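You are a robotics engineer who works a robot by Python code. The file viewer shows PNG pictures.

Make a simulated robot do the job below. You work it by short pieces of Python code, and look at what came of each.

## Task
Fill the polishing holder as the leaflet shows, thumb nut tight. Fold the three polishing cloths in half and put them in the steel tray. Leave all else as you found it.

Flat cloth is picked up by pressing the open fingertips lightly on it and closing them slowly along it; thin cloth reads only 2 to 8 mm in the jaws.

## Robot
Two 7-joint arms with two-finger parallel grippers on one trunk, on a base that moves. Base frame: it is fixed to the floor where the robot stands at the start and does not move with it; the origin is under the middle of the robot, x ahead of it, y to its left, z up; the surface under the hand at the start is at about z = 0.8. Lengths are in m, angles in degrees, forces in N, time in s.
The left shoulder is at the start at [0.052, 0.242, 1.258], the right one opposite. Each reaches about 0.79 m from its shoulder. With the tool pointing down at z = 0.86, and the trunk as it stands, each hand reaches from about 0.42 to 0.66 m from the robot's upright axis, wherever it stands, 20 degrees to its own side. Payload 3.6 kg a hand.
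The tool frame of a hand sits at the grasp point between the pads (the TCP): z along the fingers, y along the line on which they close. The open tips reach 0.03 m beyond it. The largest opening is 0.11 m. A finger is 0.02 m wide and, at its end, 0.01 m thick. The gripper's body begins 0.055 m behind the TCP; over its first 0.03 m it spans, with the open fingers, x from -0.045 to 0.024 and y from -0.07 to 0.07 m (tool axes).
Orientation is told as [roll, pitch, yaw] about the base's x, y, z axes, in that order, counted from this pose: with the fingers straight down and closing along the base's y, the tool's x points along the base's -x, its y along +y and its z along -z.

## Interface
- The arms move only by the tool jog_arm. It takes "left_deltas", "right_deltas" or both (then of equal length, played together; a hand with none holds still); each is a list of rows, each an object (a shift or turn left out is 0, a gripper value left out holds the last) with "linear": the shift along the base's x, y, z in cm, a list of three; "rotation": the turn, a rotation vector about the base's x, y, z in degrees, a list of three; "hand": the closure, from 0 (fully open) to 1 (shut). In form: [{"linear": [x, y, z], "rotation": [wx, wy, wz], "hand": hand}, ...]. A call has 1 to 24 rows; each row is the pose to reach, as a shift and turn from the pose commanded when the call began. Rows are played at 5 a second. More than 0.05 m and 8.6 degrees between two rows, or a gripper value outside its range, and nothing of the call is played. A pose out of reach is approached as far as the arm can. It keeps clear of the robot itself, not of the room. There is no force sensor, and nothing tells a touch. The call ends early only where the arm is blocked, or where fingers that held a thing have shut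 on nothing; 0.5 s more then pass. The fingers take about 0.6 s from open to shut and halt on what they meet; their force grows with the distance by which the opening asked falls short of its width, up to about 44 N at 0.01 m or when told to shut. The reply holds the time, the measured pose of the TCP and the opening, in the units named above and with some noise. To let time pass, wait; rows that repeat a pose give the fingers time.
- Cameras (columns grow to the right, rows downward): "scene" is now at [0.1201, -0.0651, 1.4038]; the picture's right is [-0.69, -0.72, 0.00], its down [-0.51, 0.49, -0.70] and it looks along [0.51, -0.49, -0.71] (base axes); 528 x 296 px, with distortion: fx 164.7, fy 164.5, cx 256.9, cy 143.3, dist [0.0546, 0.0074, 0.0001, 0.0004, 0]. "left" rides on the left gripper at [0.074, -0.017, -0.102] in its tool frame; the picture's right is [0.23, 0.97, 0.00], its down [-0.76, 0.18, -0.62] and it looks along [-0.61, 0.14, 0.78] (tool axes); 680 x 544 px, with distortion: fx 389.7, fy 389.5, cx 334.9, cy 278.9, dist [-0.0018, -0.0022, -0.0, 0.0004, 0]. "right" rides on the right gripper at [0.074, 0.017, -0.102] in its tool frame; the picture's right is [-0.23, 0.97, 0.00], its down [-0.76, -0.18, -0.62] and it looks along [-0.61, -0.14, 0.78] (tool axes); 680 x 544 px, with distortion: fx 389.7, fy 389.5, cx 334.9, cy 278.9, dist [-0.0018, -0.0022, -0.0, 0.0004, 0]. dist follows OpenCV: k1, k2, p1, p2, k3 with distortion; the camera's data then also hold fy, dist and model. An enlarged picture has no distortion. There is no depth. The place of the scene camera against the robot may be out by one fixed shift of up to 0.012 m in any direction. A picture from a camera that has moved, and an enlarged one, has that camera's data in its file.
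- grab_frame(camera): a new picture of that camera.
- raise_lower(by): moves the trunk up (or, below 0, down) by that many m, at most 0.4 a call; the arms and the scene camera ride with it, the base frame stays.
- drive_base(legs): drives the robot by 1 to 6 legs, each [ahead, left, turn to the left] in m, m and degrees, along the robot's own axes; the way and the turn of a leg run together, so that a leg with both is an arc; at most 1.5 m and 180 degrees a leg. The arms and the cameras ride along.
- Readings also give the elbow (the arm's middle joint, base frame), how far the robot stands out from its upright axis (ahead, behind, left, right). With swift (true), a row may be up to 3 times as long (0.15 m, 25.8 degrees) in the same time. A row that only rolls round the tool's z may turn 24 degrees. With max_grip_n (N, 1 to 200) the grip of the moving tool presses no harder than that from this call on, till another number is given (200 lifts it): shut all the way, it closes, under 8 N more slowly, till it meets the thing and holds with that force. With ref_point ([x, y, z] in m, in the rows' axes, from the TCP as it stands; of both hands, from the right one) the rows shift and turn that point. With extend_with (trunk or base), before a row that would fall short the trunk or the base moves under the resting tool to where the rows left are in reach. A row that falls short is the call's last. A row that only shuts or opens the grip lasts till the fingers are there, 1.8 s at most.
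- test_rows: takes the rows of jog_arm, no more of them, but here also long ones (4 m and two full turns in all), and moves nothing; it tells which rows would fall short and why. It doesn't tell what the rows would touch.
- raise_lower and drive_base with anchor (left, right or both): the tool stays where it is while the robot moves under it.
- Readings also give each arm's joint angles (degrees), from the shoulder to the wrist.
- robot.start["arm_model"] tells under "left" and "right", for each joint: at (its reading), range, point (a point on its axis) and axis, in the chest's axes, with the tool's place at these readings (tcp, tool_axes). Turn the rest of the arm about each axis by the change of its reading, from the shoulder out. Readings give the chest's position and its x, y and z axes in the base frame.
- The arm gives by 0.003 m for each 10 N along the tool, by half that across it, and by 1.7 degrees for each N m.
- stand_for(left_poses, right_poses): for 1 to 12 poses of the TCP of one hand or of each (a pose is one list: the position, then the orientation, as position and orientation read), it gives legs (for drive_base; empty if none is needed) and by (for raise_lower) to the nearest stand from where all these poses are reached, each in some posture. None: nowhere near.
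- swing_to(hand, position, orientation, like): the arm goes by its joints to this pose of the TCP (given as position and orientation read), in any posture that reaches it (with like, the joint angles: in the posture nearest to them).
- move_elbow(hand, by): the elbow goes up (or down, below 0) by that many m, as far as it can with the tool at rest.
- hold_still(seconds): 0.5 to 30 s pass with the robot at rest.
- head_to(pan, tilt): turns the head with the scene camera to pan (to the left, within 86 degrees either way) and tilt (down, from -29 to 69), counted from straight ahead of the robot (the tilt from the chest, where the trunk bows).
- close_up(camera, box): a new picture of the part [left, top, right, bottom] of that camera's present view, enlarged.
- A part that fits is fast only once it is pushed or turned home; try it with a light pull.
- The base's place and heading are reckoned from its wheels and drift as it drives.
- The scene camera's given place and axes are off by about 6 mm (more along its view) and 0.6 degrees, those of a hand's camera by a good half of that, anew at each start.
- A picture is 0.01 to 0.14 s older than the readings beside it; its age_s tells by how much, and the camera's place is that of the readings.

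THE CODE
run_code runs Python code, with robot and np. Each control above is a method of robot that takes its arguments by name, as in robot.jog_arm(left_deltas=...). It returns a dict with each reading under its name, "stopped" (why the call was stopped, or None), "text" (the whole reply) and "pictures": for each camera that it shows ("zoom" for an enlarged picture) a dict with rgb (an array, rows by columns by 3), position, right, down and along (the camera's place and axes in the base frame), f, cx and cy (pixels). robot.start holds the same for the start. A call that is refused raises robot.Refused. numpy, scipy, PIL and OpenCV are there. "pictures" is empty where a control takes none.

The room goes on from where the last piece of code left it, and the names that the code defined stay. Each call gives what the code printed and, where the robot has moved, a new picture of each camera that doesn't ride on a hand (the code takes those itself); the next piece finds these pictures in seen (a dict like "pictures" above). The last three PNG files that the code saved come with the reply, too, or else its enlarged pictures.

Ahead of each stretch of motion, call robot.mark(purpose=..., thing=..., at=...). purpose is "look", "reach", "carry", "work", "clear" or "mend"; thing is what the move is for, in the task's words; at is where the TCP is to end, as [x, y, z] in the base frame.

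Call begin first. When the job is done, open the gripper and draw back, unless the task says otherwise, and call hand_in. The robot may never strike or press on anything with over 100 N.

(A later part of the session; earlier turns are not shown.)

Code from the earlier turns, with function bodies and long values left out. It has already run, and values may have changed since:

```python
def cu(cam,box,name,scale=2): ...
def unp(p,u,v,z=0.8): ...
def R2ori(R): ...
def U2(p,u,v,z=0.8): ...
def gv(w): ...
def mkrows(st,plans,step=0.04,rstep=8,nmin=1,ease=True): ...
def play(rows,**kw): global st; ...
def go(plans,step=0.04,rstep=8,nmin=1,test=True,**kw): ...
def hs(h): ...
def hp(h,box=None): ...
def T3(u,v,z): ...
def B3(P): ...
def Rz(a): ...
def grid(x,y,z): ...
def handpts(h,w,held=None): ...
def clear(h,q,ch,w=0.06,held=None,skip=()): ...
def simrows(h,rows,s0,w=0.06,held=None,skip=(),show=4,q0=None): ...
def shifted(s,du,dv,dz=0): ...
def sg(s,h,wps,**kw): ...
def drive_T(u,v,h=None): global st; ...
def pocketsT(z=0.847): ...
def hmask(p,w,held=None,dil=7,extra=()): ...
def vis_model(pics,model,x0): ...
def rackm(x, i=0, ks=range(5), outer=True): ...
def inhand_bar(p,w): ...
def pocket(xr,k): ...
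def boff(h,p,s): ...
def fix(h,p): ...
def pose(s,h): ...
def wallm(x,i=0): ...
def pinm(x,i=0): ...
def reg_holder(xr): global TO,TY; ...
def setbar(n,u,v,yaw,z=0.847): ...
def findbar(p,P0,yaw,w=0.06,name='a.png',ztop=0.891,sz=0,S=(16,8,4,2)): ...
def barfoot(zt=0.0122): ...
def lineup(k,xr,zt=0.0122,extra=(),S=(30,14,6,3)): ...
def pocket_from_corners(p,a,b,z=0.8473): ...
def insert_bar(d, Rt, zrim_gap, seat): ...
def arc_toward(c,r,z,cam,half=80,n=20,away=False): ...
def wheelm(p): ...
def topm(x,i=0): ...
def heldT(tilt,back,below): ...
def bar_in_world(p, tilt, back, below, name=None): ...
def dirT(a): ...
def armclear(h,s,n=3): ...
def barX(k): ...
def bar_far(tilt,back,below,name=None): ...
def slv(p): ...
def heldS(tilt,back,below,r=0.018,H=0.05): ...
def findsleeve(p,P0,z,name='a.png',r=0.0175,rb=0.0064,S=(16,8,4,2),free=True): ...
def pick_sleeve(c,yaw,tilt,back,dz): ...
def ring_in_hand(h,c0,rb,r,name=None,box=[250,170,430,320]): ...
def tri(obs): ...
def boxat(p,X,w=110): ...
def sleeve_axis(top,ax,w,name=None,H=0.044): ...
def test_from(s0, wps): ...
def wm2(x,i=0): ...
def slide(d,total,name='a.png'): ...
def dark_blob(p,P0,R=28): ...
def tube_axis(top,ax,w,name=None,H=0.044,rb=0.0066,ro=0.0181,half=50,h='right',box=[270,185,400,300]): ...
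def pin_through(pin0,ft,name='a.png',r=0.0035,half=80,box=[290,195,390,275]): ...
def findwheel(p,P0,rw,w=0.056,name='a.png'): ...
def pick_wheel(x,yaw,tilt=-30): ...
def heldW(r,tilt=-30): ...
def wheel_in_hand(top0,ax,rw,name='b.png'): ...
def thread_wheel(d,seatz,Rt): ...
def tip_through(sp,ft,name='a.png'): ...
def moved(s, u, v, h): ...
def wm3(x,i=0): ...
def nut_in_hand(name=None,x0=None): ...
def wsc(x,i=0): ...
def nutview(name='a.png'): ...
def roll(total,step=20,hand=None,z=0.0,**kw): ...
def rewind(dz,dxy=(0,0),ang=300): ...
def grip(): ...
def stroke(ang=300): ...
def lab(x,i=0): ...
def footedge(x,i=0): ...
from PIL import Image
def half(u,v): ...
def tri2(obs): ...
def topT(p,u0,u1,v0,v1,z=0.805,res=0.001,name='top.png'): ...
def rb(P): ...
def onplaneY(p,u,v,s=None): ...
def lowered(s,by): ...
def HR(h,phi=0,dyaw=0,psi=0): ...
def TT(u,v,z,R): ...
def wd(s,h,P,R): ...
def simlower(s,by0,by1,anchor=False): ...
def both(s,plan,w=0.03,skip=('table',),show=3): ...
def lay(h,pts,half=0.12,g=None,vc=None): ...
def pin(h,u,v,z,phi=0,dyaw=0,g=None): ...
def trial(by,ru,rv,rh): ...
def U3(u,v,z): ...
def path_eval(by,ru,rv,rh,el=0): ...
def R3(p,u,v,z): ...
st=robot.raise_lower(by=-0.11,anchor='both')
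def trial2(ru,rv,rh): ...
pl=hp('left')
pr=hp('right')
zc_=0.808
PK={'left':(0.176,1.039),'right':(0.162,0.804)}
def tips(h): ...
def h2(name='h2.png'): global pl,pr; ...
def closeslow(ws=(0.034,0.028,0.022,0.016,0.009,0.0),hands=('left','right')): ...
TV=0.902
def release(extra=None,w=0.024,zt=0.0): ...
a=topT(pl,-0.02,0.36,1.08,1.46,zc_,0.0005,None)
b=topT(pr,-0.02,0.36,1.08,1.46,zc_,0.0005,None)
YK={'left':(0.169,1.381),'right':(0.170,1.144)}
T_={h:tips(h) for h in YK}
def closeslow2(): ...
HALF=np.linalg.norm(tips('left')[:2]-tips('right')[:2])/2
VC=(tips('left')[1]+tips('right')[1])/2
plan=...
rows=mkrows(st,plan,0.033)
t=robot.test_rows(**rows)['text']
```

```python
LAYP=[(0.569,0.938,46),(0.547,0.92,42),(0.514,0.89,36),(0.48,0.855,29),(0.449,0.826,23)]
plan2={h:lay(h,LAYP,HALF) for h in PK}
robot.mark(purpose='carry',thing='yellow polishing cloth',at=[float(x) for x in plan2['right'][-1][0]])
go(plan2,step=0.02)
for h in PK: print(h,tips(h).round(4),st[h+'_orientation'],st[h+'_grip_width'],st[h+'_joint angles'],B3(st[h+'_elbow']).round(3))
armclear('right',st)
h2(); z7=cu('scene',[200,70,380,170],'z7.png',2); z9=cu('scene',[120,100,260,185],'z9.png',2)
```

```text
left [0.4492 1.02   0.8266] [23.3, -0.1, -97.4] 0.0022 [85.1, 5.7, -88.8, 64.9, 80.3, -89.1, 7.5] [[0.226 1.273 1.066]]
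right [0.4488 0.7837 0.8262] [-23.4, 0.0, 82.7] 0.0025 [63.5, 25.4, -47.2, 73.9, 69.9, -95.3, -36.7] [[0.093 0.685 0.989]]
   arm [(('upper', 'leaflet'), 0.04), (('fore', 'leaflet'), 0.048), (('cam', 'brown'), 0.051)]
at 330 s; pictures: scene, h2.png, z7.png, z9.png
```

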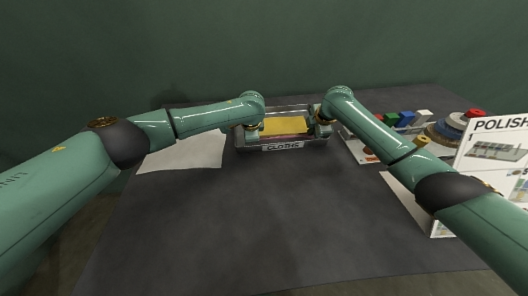

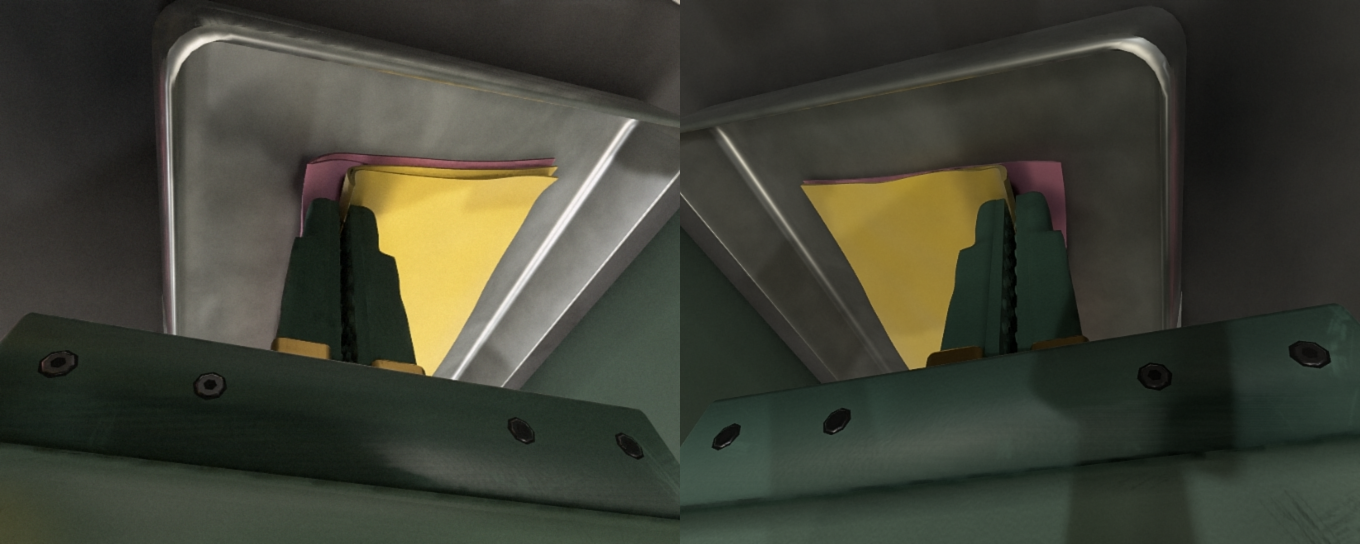

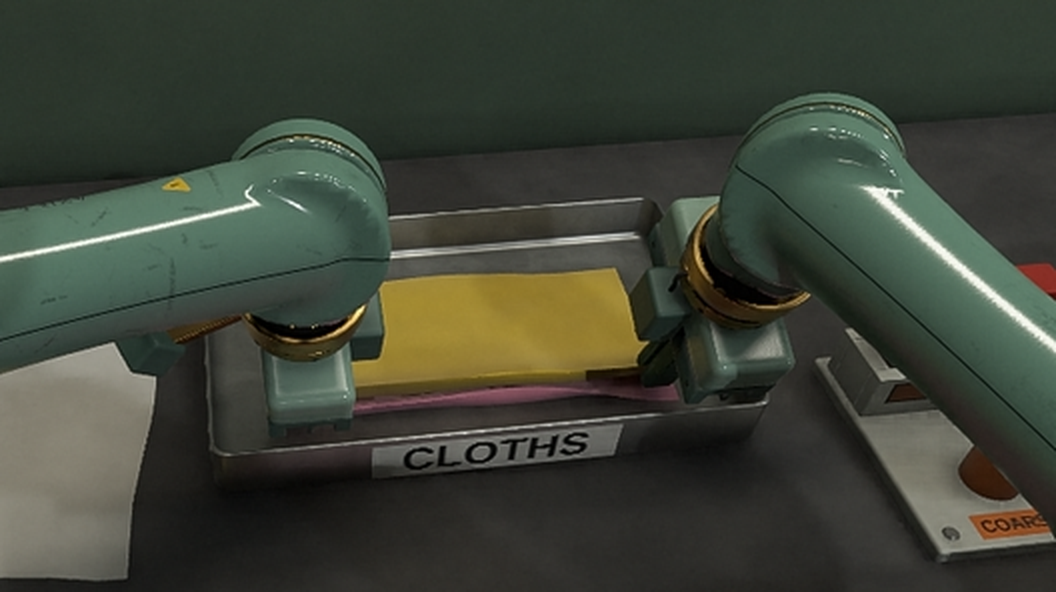

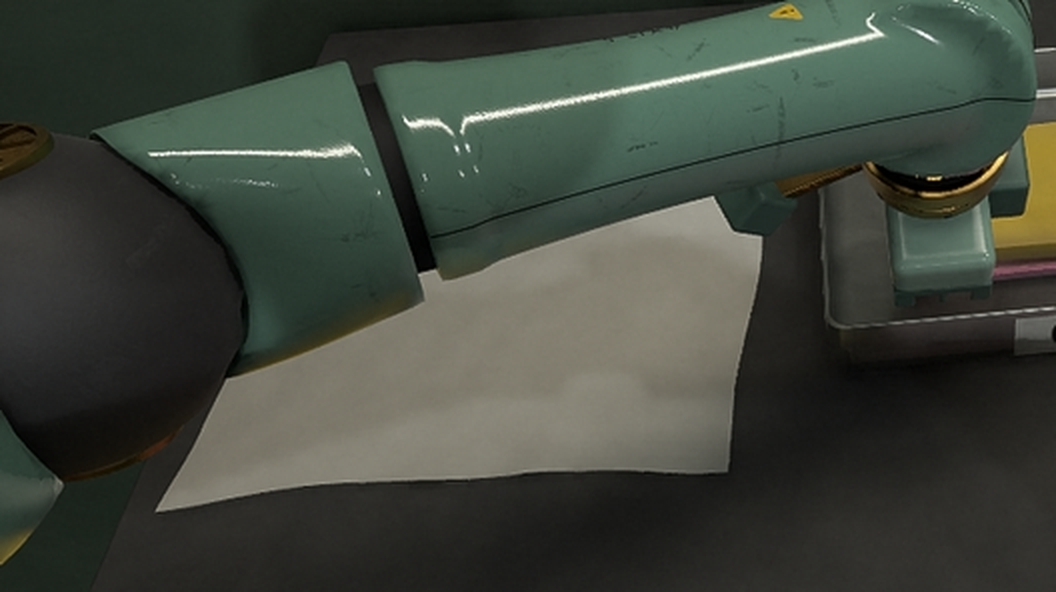

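```python
WS={'left':(0.337,1.385),'right':(0.322,1.162)}
ex={h:[pin(h,0.36,WS[h][1]-0.2,0.895,6,0,gv(0.06)),pin(h,WS[h][0]+0.003,WS[h][1]-0.02,0.86,0,0,gv(0.06)),pin(h,*WS[h],0.8035,0,0,gv(0.06))] for h in WS}
plan,rows=release(ex,zt=0.005)
s=both(dict(st),plan,w=0.024)
print(len(rows['left_deltas']),robot.test_rows(**rows)['text'])
print(robot.stand_for(left_poses=[[*map(float,pin('left',0.48,1.39,0.803)[0]),*map(float,R2ori(HR('left')))]],right_poses=[[*map(float,pin('right',0.47,1.15,0.803)[0]),*map(float,R2ori(HR('right')))]])['text'])
```

```text
l n 14 end q [ 75.  63. -80.  98. 105. -95. -19.] el [0.109 1.554 1.082] margins [ 78.  29.  59.  40.  49.  55. 153.]
   [(('fing', 'trayN'), (0.016, 0)), (('fing', 'trayL'), (0.042, 0)), (('body', 'trayN'), (0.056, 0))]
   r n 14 end q [  73.  -23.  -69.   43.   86. -112.    0.] el [0.132 0.943 1.031] margins [ 92.   0.  78.  41.  58.  32. 137.]
   [(('fing', 'trayN'), (0.017, 0)), (('upper', 'leaflet'), (0.038, 1)), (('fing', 'trayR'), (0.043, 0))]
17 every row is in reach
legs: [[0.375, 0.675, 0.0], [0.0, 0.0, -30.0]]
by: 0.0
at 330 s; pictures: scene
```

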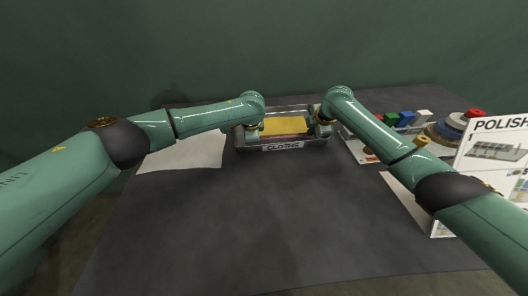

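```python
plan,rows=release(zt=0.005)
robot.mark(purpose='clear',thing='yellow polishing cloth',at=[float(x) for x in plan['right'][-1][0]])
play(rows)
for h in PK: print(h,tips(h).round(4),st[h+'_orientation'],st[h+'_grip_width'],st[h+'_joint angles'],B3(st[h+'_elbow']).round(3))
h2(); z7=cu('scene',[220,90,345,160],'z7.png',2); z9=cu('scene',[120,100,260,185],'z9.png',2)
topT(z9,0.28,0.68,1.05,1.47,0.808,0.0005,'t1.png')
WS={'left':(0.326,1.387),'right':(0.311,1.158)}
ex={h:[pin(h,0.365,WS[h][1]-0.22,0.9,7,0,gv(0.06)),pin(h,WS[h][0]+0.004,WS[h][1]-0.035,0.865,0,0,gv(0.08)),pin(h,*WS[h],0.822,0,0,gv(0.08)),pin(h,*WS[h],0.804,0,0,gv(0.08))] for h in WS}
s=both(dict(st),ex,w=0.08)
s=both(s,{h:[pin(h,WS[h][0]-0.18,WS[h][1]-0.01,0.804)] for h in WS},w=0.08)
print(robot.test_rows(**mkrows(st,ex))['text'])
```

```text
left [0.4249 1.0213 0.8894] [15.1, 0.3, -97.2] 0.0342 [91.7, 6.7, -85.6, 67.9, 98.3, -102.1, 10.6] [[0.233 1.277 1.104]]
right [0.4253 0.7834 0.8898] [-15.2, 0.1, 82.3] 0.0335 [70.6, 25.9, -46.6, 76.3, 87.6, -116.9, -25.0] [[0.109 0.68  1.022]]
   l n 12 end q [ 76.  65. -82. 101. 105. -93. -19.] el [0.103 1.56  1.087] margins [ 77.  32.  61.  39.  49.  56. 153.]
   [(('fing', 'trayN'), (0.039, 0)), (('fing', 'trayL'), (0.048, 0)), (('body', 'trayN'), (0.121, 0))]
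   r n 12 end q [  72.  -20.  -69.   50.   88. -114.    4.] el [0.133 0.931 1.021] margins [ 92.   3.  78.  48.  56.  31. 150.]
   [(('upper', 'leaflet'), (0.039, 0)), (('fing', 'trayN'), (0.039, 0)), (('fing', 'trayL'), (0.041, 8))]
   l n 6 end q [ 67.  86. -88. 139.  89. -86.  -0.] el [0.007 1.61  1.121] margins [ 95.  61.  59.   5.  60.  71. 155.]
   [(('body', 'trayL'), (0.269, 0)), (('body', 'trayN'), (0.27, 0)), (('wrist', 'trayL'), (0.287, 0))]
   r n 6 end q [  64.   -7.  -85.   99.  102. -130.   50.] el [0.12  0.863 0.97 ] margins [100.   4.  62.  45.  62.  34. 122.]
   [(('body', 'trayL'), (0.075, 0)), (('body', 'trayN'), (0.076, 0)), (('fing', 'trayL'), (0.079, 0))]
every row is in reach
at 331 s; pictures: scene, z7.png, z9.png, t1.png
```

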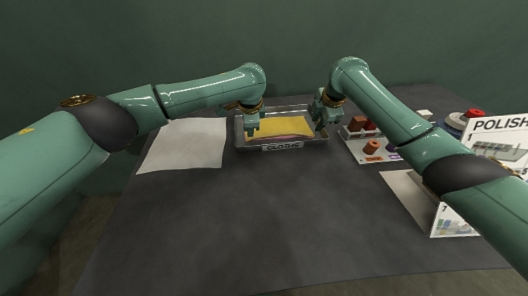

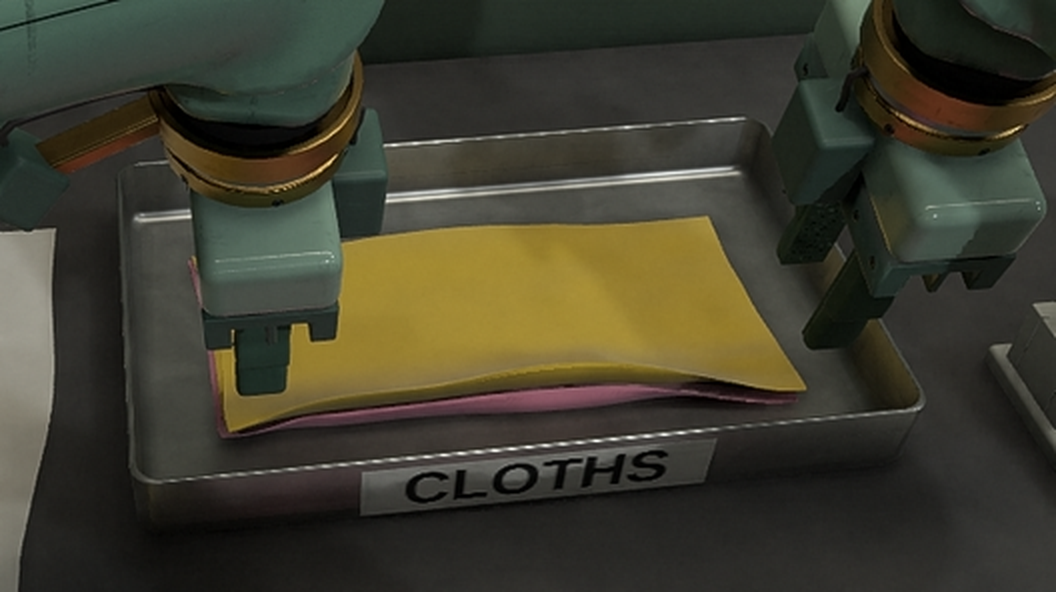

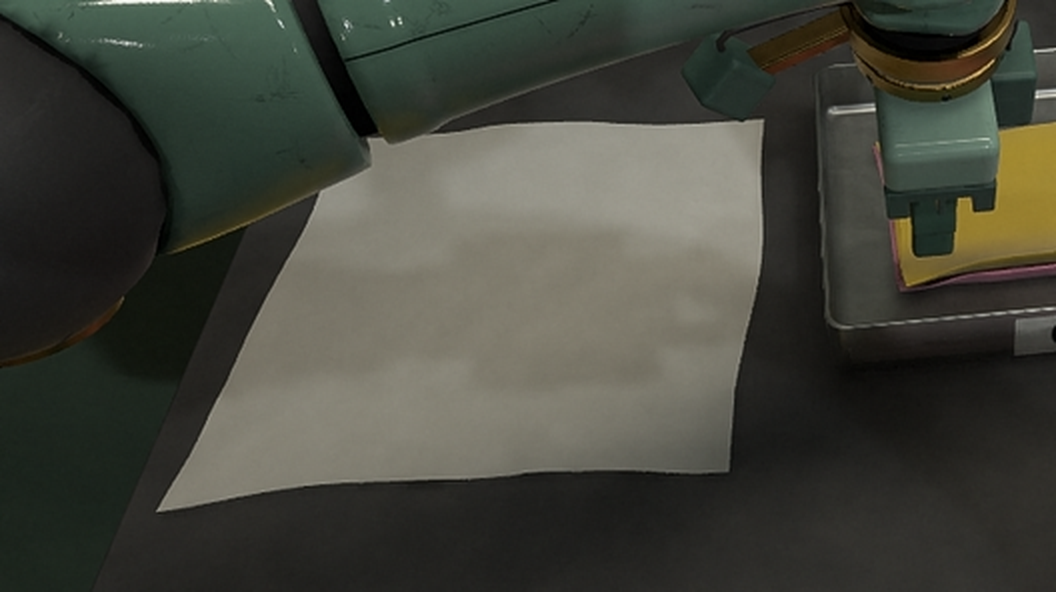

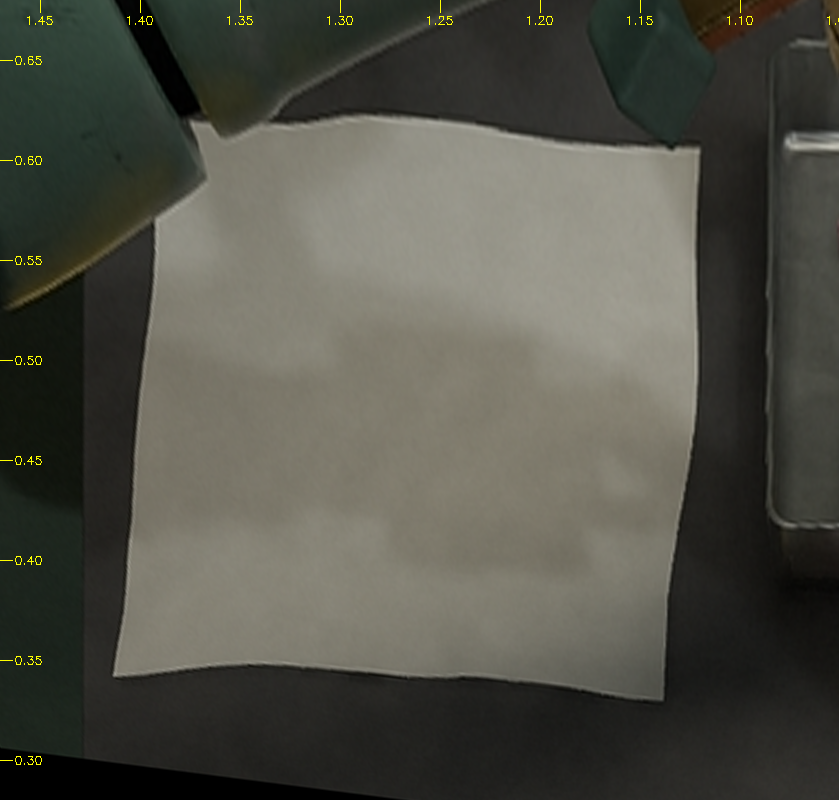

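```python
robot.mark(purpose='reach',thing='white polishing cloth',at=[float(x) for x in ex['right'][-1][0]])
go(ex,step=0.035)
for h in PK: print(h,tips(h).round(4),st[h+'_orientation'],st[h+'_grip_width'],st[h+'_joint angles'],B3(st[h+'_elbow']).round(3))
h2()
```

```text
left [0.326  1.3874 0.8059] [0.1, 0.1, -97.3] 0.0802 [75.3, 65.2, -81.1, 100.9, 104.9, -93.7, -18.4] [[0.103 1.559 1.087]]
right [0.311  1.1585 0.8077] [-0.1, -0.1, 82.8] 0.0784 [72.2, -20.2, -69.9, 49.9, 88.5, -114.5, 4.4] [[0.134 0.929 1.024]]
at 335 s; pictures: scene, h2.png
```

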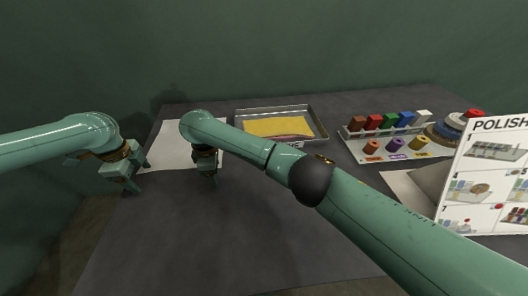

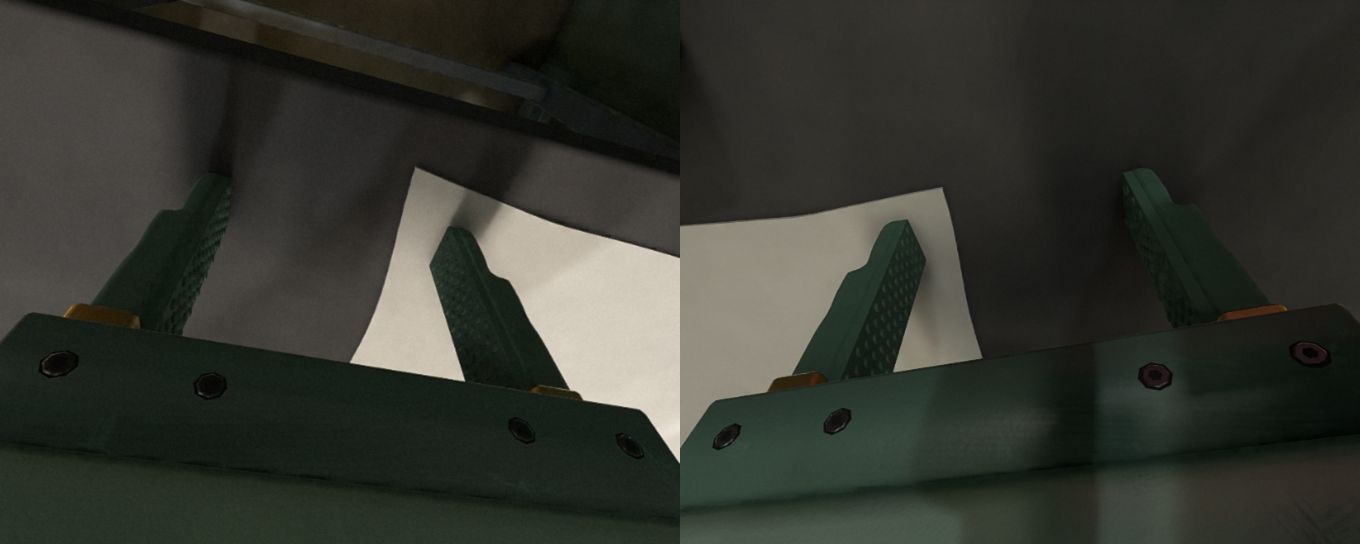

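```python
D={'left':T3(-0.18,-0.01,0)-T3(0,0,0),'right':T3(-0.175,-0.01,0)-T3(0,0,0)}
w_=np.array([0.4,0.8]+[1]*7+[0.8,0.4]); s_=np.cumsum(w_)/w_.sum()
rows={h+'_deltas':[{'linear':[round(float(x)*100*t,3) for x in D[h]]} for t in s_] for h in D}
print(robot.test_rows(**rows)['text'])
robot.mark(purpose='work',thing='white polishing cloth',at=[float(x) for x in np.array(st['right_position'])+D['right']])
play(rows)
for h in PK: print(h,tips(h).round(4),st[h+'_orientation'],st[h+'_grip_width'],st[h+'_joint angles'],B3(st[h+'_elbow']).round(3))
h2(); z9=cu('scene',[80,120,290,250],'z9.png',2)
a=topT(pl,0.1,0.48,1.08,1.46,zc_,0.0005,None); b=topT(pr,0.1,0.48,1.08,1.46,zc_,0.0005,None)
Image.fromarray(np.hstack([a,b])).save('t2.png')
```

```text
every row is in reach
left [0.1465 1.3766 0.8053] [0.4, 0.1, -97.3] 0.0805 [64.6, 86.1, -85.3, 139.8, 88.3, -85.9, 0.1] [[0.006 1.61  1.122]]
right [0.1378 1.1488 0.8063] [-0.3, -0.3, 82.8] 0.079 [65.7, -6.8, -85.1, 98.2, 101.8, -128.0, 48.0] [[0.124 0.862 0.977]]
at 337 s; pictures: scene, h2.png, z9.png, t2.png
```

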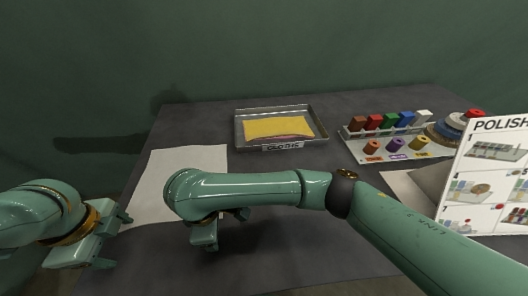

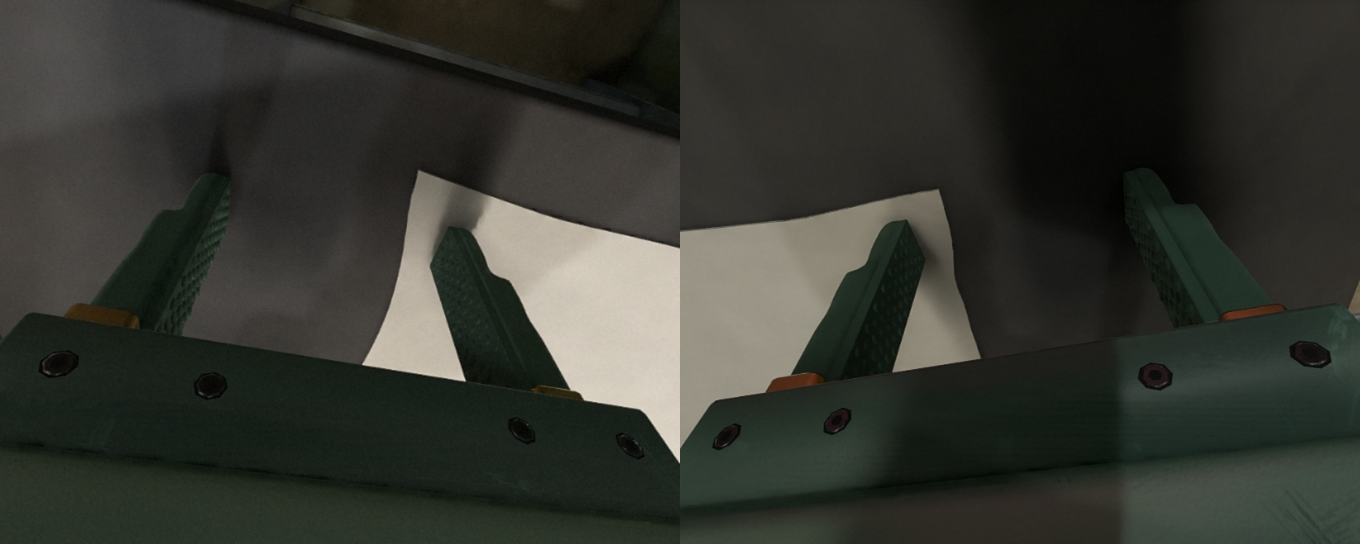

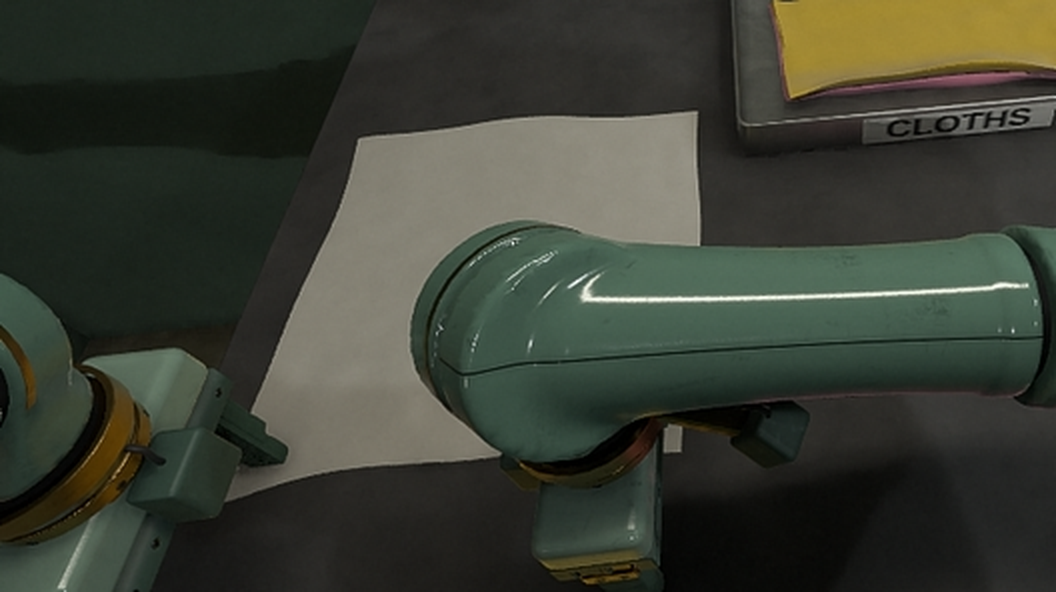

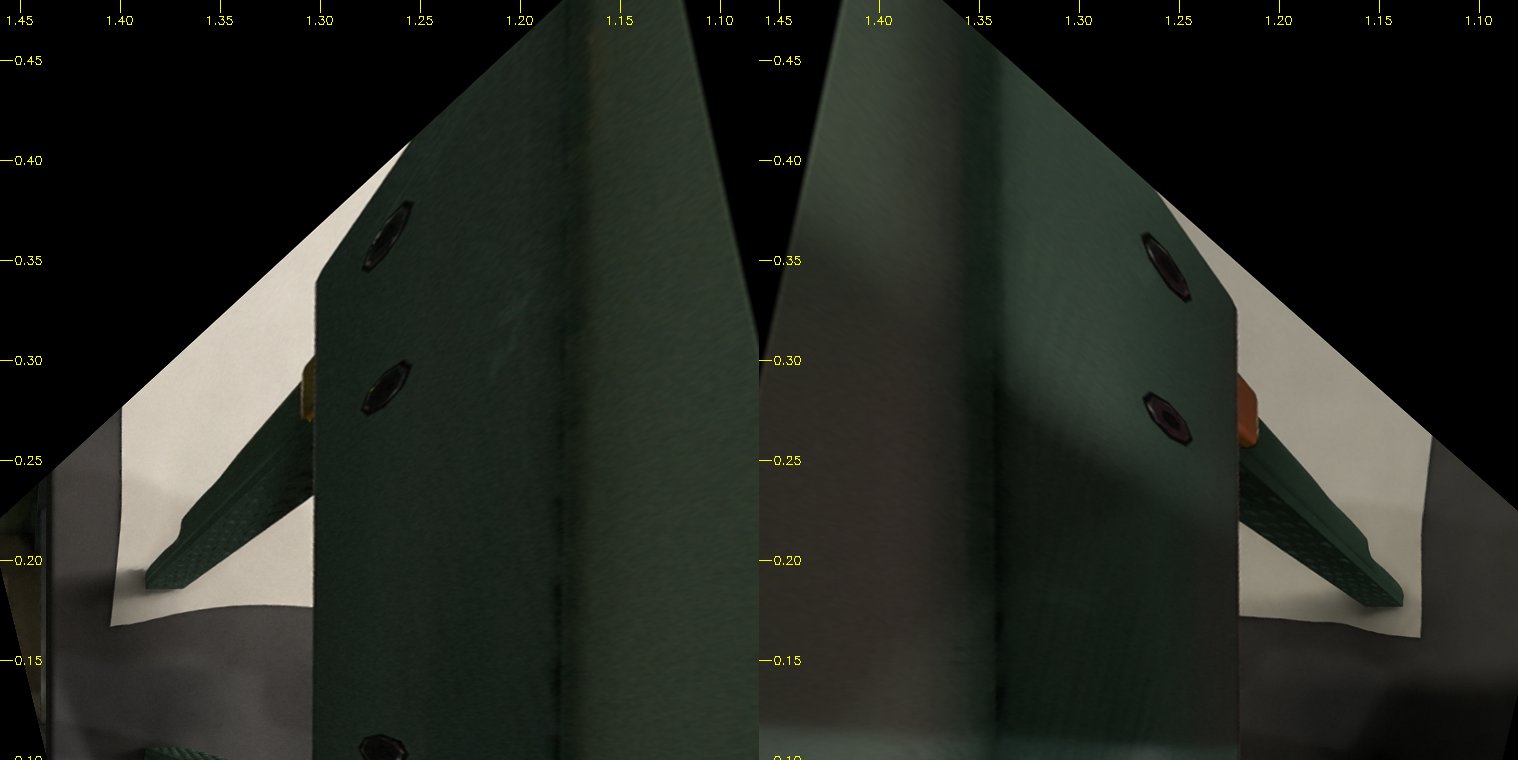

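```python
for n,(u,v) in dict(fl=(357,138),fr=(697,110),nr=(681,452),ml=(300,290)).items(): print(n,B3(U2(z9,u,v,0.808))[0].round(4))
print('nl',B3(unp(pl,418,170,0.807))[0].round(4),'nr',B3(unp(pr,258,189,0.807))[0].round(4))
topT(z9,0.1,0.5,1.05,1.47,0.808,0.0005,'t1.png')
zt2=cu('scene',[225,95,335,157],'zt2.png',2)
```

```text
fl [0.4446 1.3961 0.808 ]
fr [0.4401 1.1194 0.808 ]
nr [0.1616 1.1304 0.808 ]
ml [0.3052 1.3955 0.808 ]
nl [0.1674 1.4046 0.807 ] nr [0.1618 1.1301 0.807 ]
at 337 s; pictures: t1.png, zt2.png
```

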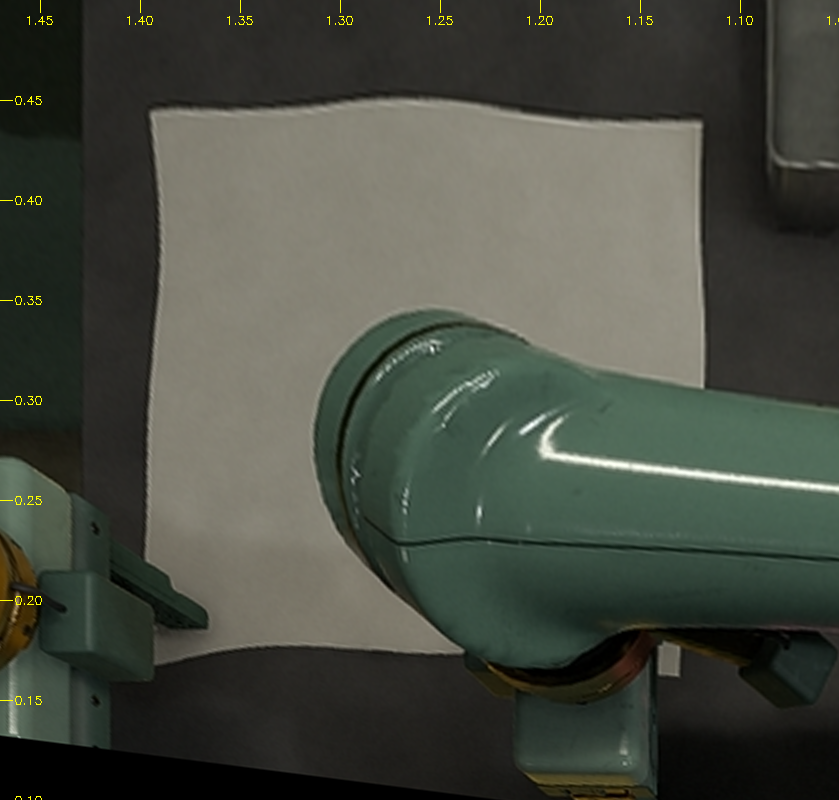

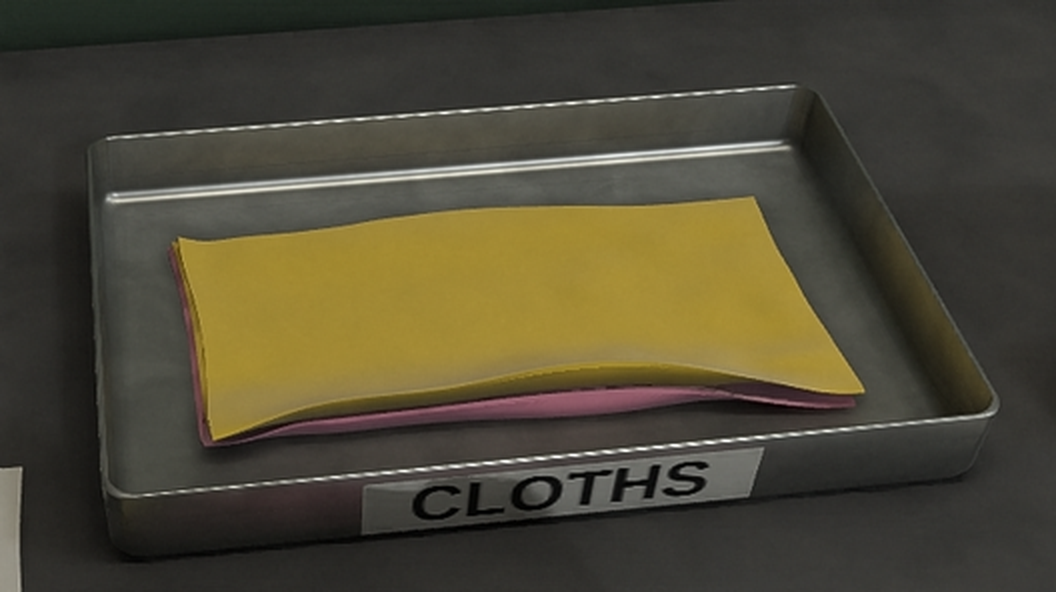

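```python
WK={'left':(0.307,1.375),'right':(0.302,1.140)}; ZK={'left':0.8032,'right':0.8048}
CM={'left':np.array([0.146,1.377,0.804]),'right':np.array([0.136,1.148,0.804])}
off={h:tips(h)-CM[h] for h in WK}; print(off)
plan={}
for h in WK:
    a=CM[h]; b=np.array([*WK[h],ZK[h]]); o=off[h]
    plan[h]=[pin(h,*(a+o+[0.004,0,0.022]),0,0,gv(0.08)),pin(h,*((a+b)/2+o+[0,0,0.05]),0,-0.6,gv(0.055)),pin(h,*(b+o+[-0.006,0,0.03]),0,-1.2,gv(0.04)),pin(h,*(b+o+[0,0,0.012]),0,-1.2,gv(0.04)),pin(h,*(b+o),0,-1.2,gv(0.04))]
robot.mark(purpose='reach',thing='white polishing cloth',at=[float(x) for x in plan['right'][-1][0]])
go(plan,step=0.022)
for h in PK: print(h,tips(h).round(4),st[h+'_orientation'],st[h+'_grip_width'],st[h+'_joint angles'],B3(st[h+'_elbow']).round(3))
h2()
```

```text
{'left': array([ 0.0005, -0.0004,  0.0013]), 'right': array([0.0018, 0.0008, 0.0023])}
left [0.3071 1.3747 0.8059] [-0.2, 0.0, -98.5] 0.0384 [73.6, 66.2, -80.0, 106.0, 104.3, -94.7, -15.2] [[0.097 1.562 1.084]]
right [0.3022 1.1397 0.8075] [0.0, 0.1, 81.6] 0.0378 [69.7, -15.5, -68.7, 58.9, 90.0, -119.8, 10.6] [[0.134 0.905 1.008]]
at 341 s; pictures: scene, h2.png
```

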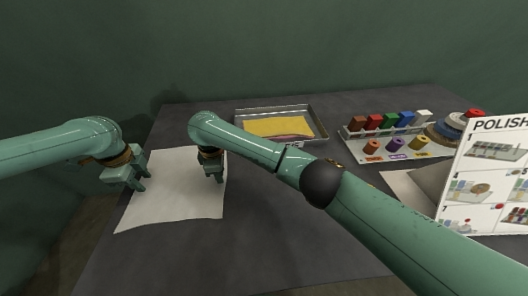

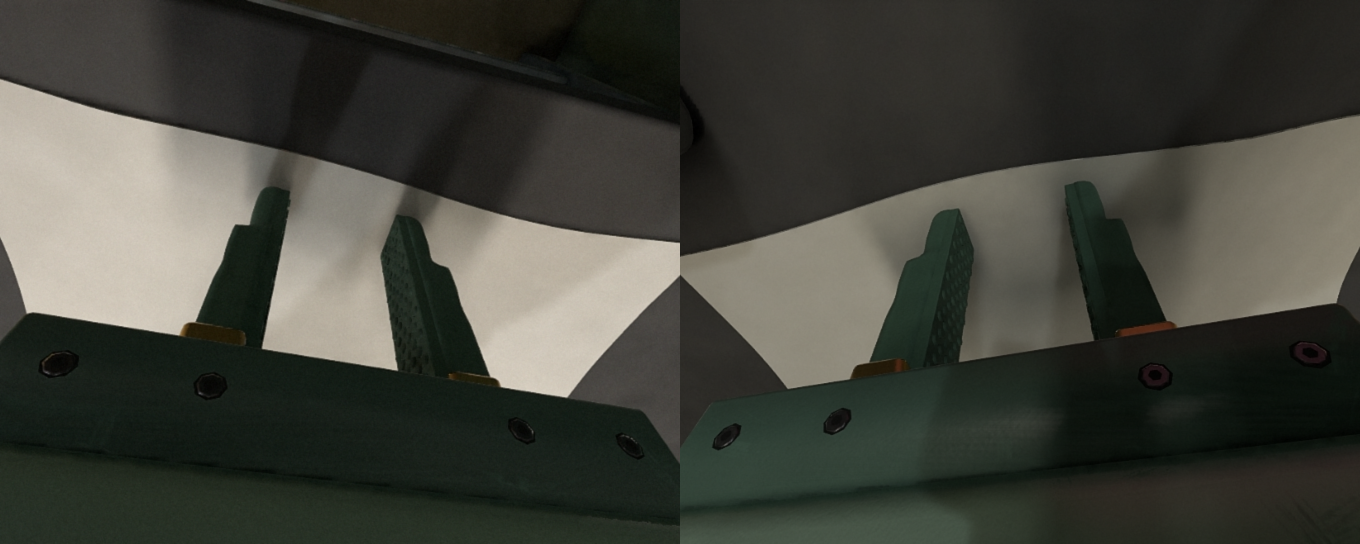

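```python
robot.mark(purpose='work',thing='white polishing cloth',at=[float(x) for x in st['right_position']])
closeslow((0.033,0.027,0.021,0.015,0.008,0.0))
for h in PK: print(h,tips(h).round(4),st[h+'_orientation'],st[h+'_grip_width'])
h2()
HALF=np.linalg.norm(tips('left')[:2]-tips('right')[:2])/2; VC=(tips('left')[1]+tips('right')[1])/2; print(HALF,VC)
plan={h:[pin(h,*WK[h],0.865,0,-1.2)]+lay(h,[(0.305,0.94,4)],HALF,vc=VC-0.015)+lay(h,[(0.335,0.995,13)],HALF,vc=VC-0.11)+lay(h,[(0.41,1.008,27)],HALF,vc=TV+0.08)+lay(h,[(0.49,1.0,39)],HALF,vc=TV+0.01)+lay(h,[(0.548,0.981,45),(0.586,0.96,48)],HALF) for h in WK}
rows=mkrows(st,plan,0.031); print(len(rows['left_deltas']))
for h in YK: simrows(h,rows,dict(st),w=0.003,skip=('table',),show=2)
print(robot.test_rows(**rows)['text'])
```

```text
left [0.3073 1.3742 0.8059] [-0.2, 0.1, -98.5] 0.002
right [0.3027 1.14   0.8076] [0.1, 0.1, 81.8] 0.0029
0.11710262018723291 1.2571192007913923
22
 n 22 end q [ 93.  -2. -84.  43.  59. -74.  -6.] el [0.226 1.23  1.113] margins [ 69.  21.  63.  27.  40.  46. 147.]
   [(('fing', 'trayF'), (0.115, 21)), (('fing', 'trayL'), (0.116, 21))]
 n 22 end q [ 76.  13. -38.  52.  50. -70. -56.] el [0.146 0.739 1.045] margins [ 82.   7.  79.  49.  46.  22. 116.]
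   [(('upper', 'leaflet'), (0.049, 17)), (('fore', 'leaflet'), (0.058, 17))]
every row is in reach
at 348 s; pictures: scene, h2.png
```

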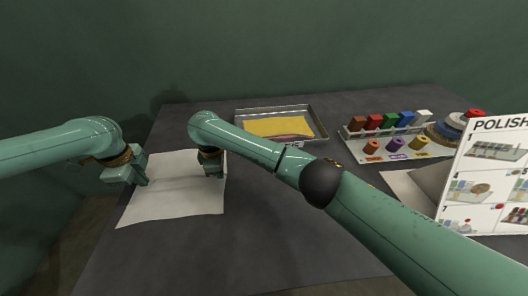

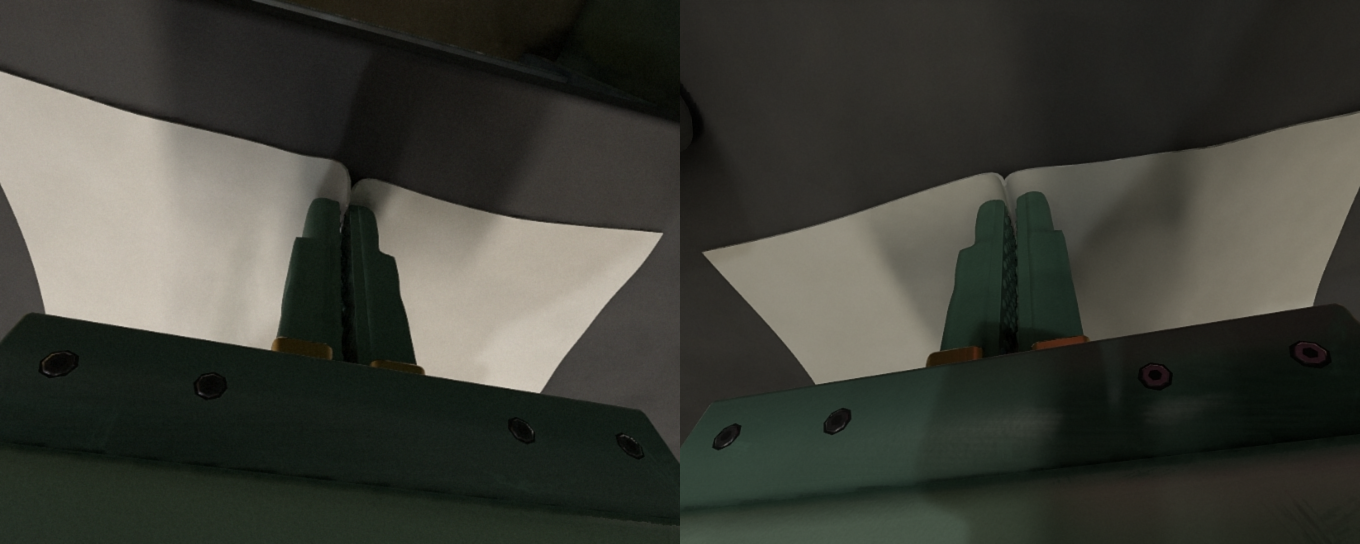

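```python
robot.mark(purpose='carry',thing='white polishing cloth',at=[float(x) for x in plan['right'][-1][0]])
play(rows)
for h in PK: print(h,tips(h).round(4),st[h+'_orientation'],st[h+'_grip_width'],st[h+'_joint angles'],B3(st[h+'_elbow']).round(3))
armclear('right',st)
h2(); z7=cu('scene',[200,70,380,170],'z7.png',2)
```

```text
left [0.5859 1.0189 0.9576] [47.6, -0.1, -97.3] 0.002 [92.6, -2.3, -82.5, 43.0, 58.7, -73.8, -6.8] [[0.226 1.229 1.112]]
right [0.5858 0.7845 0.9566] [-47.5, -0.3, 82.7] 0.0028 [77.0, 14.0, -40.6, 51.9, 51.4, -69.3, -55.2] [[0.146 0.736 1.048]]
   arm [(('upper', 'leaflet'), 0.078), (('fore', 'leaflet'), 0.087), (('cam', 'brown'), 0.122)]
at 354 s; pictures: scene, h2.png, z7.png
```

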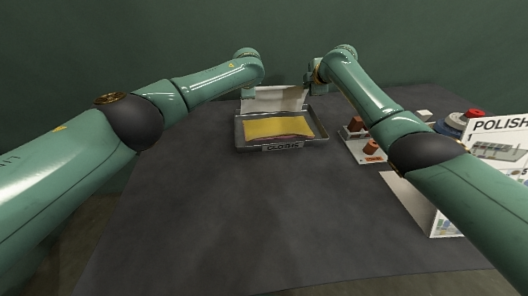

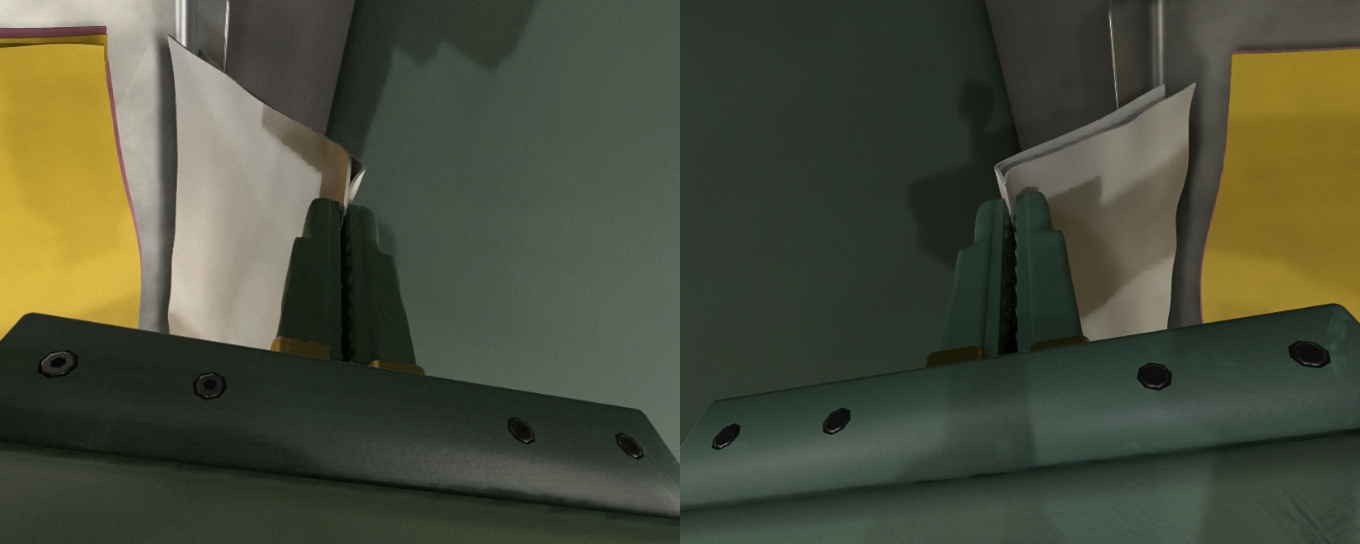

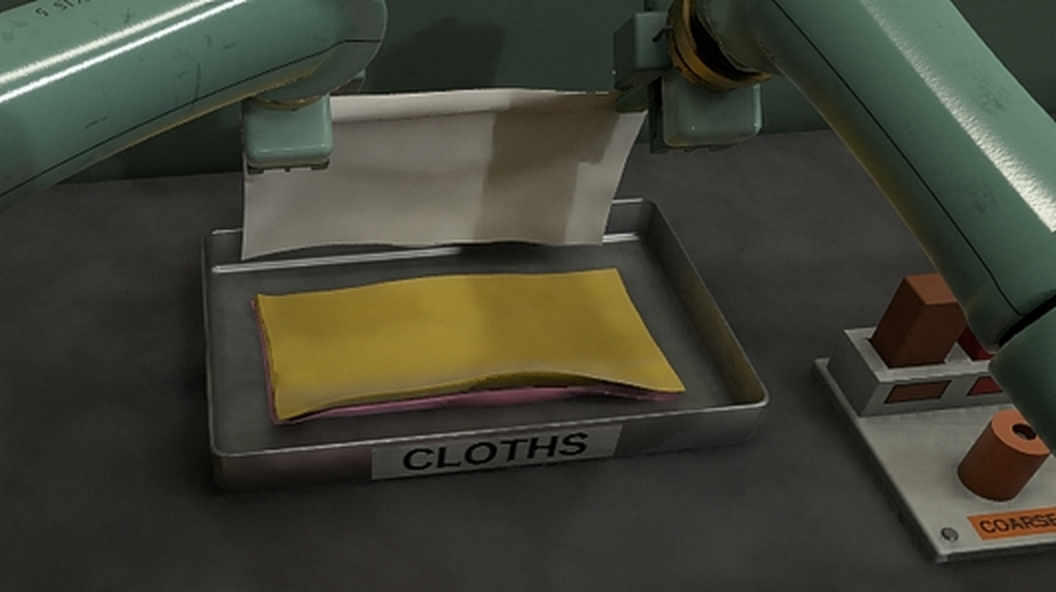

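```python
LAYP=[(0.579,0.939,47),(0.558,0.921,43),(0.526,0.893,37),(0.492,0.861,30),(0.461,0.833,24)]
plan2={h:lay(h,LAYP,HALF) for h in PK}
robot.mark(purpose='carry',thing='white polishing cloth',at=[float(x) for x in plan2['right'][-1][0]])
go(plan2,step=0.02)
for h in PK: print(h,tips(h).round(4),st[h+'_orientation'],st[h+'_grip_width'],st[h+'_joint angles'],B3(st[h+'_elbow']).round(3))
armclear('right',st)
h2(); z7=cu('scene',[220,90,345,160],'z7.png',2)
```

```text
left [0.4605 1.0195 0.8327] [24.2, 0.1, -97.4] 0.002 [82.2, 4.4, -82.2, 62.2, 76.1, -91.9, 4.6] [[0.222 1.266 1.055]]
right [0.4609 0.7853 0.8337] [-24.0, 0.1, 82.7] 0.0028 [62.4, 21.0, -40.5, 70.8, 65.8, -97.7, -39.9] [[0.099 0.704 0.983]]
   arm [(('upper', 'leaflet'), 0.052), (('cam', 'brown'), 0.055), (('fore', 'leaflet'), 0.061)]
at 356 s; pictures: scene, h2.png, z7.png
```

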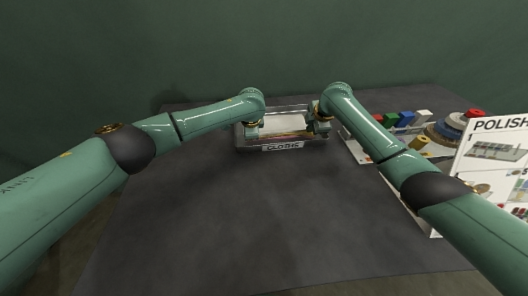

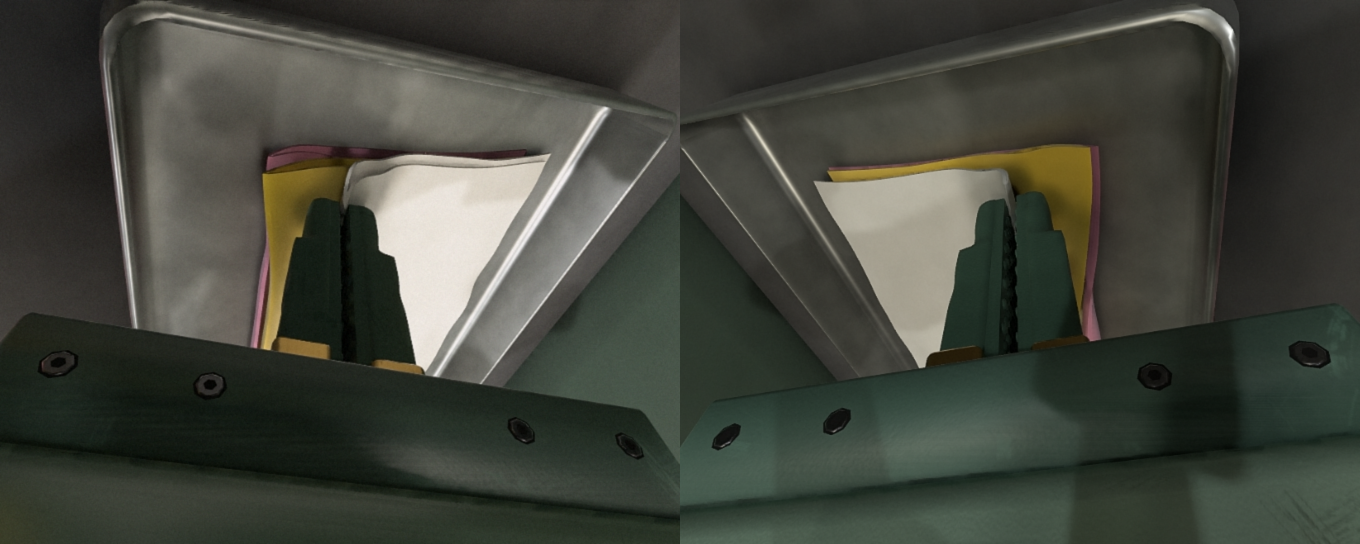

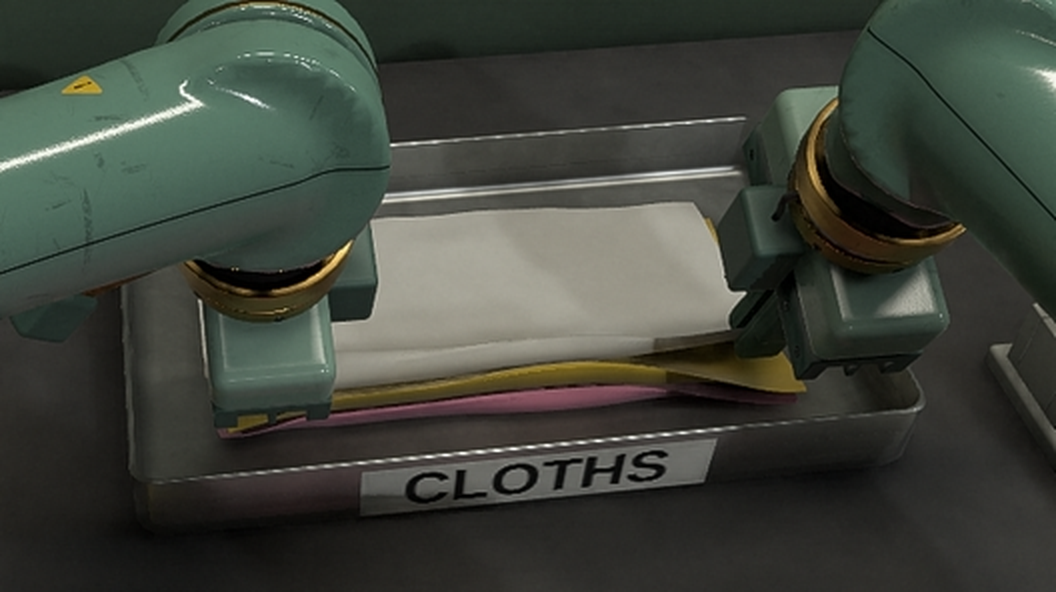

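```python
w=0.026
plan={h:lay(h,[(0.455,0.862,22)],HALF,gv(w))+lay(h,[(0.425,0.91,15)],HALF,gv(0.045)) for h in PK}
rows=mkrows(st,plan,0.035)
for k in rows:
    for r_ in rows[k]: r_['hand']=min(r_['hand'],gv(w))
    rows[k]=[{'hand':gv(w)}]+rows[k]
both(dict(st),plan,w=0.03); t=robot.test_rows(**rows)['text']; assert 'every row is in reach' in t
robot.mark(purpose='clear',thing='white polishing cloth',at=[float(x) for x in plan['right'][-1][0]])
play(rows)
for h in PK: print(h,tips(h).round(4),st[h+'_orientation'],st[h+'_grip_width'],st[h+'_joint angles'],B3(st[h+'_elbow']).round(3))
h2(); z7=cu('scene',[220,90,345,160],'z7.png',2)
za_=hp('left',[230,60,600,356]); zb_=hp('right',[90,60,460,356]); Image.fromarray(np.hstack([za_['rgb'],zb_['rgb']])).save('h3.png')
```

```text
l n 4 end q [  89.    6.  -78.   68.   97. -110.   12.] el [0.232 1.274 1.096] margins [ 81.  28.  65.  61.  67.  54. 160.]
   [(('fing', 'trayN'), (0.023, 0)), (('fing', 'trayL'), (0.043, 0)), (('body', 'trayN'), (0.054, 0))]
   r n 4 end q [  69.   23.  -39.   77.   88. -126.  -23.] el [0.114 0.694 1.016] margins [101.  44. 107.  67.  76.  38. 133.]
   [(('fing', 'trayN'), (0.025, 0)), (('fing', 'trayR'), (0.045, 0)), (('upper', 'leaflet'), (0.045, 3))]
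left [0.4252 1.02   0.9108] [15.0, 0.2, -97.5] 0.0445 [90.3, 6.2, -78.8, 68.2, 98.1, -109.1, 12.0] [[0.233 1.275 1.099]]
right [0.4251 0.7839 0.9099] [-15.3, 0.2, 82.7] 0.0441 [69.3, 22.8, -39.0, 77.0, 87.6, -125.7, -23.2] [[0.114 0.693 1.016]]
at 358 s; pictures: scene, h2.png, z7.png, h3.png
```

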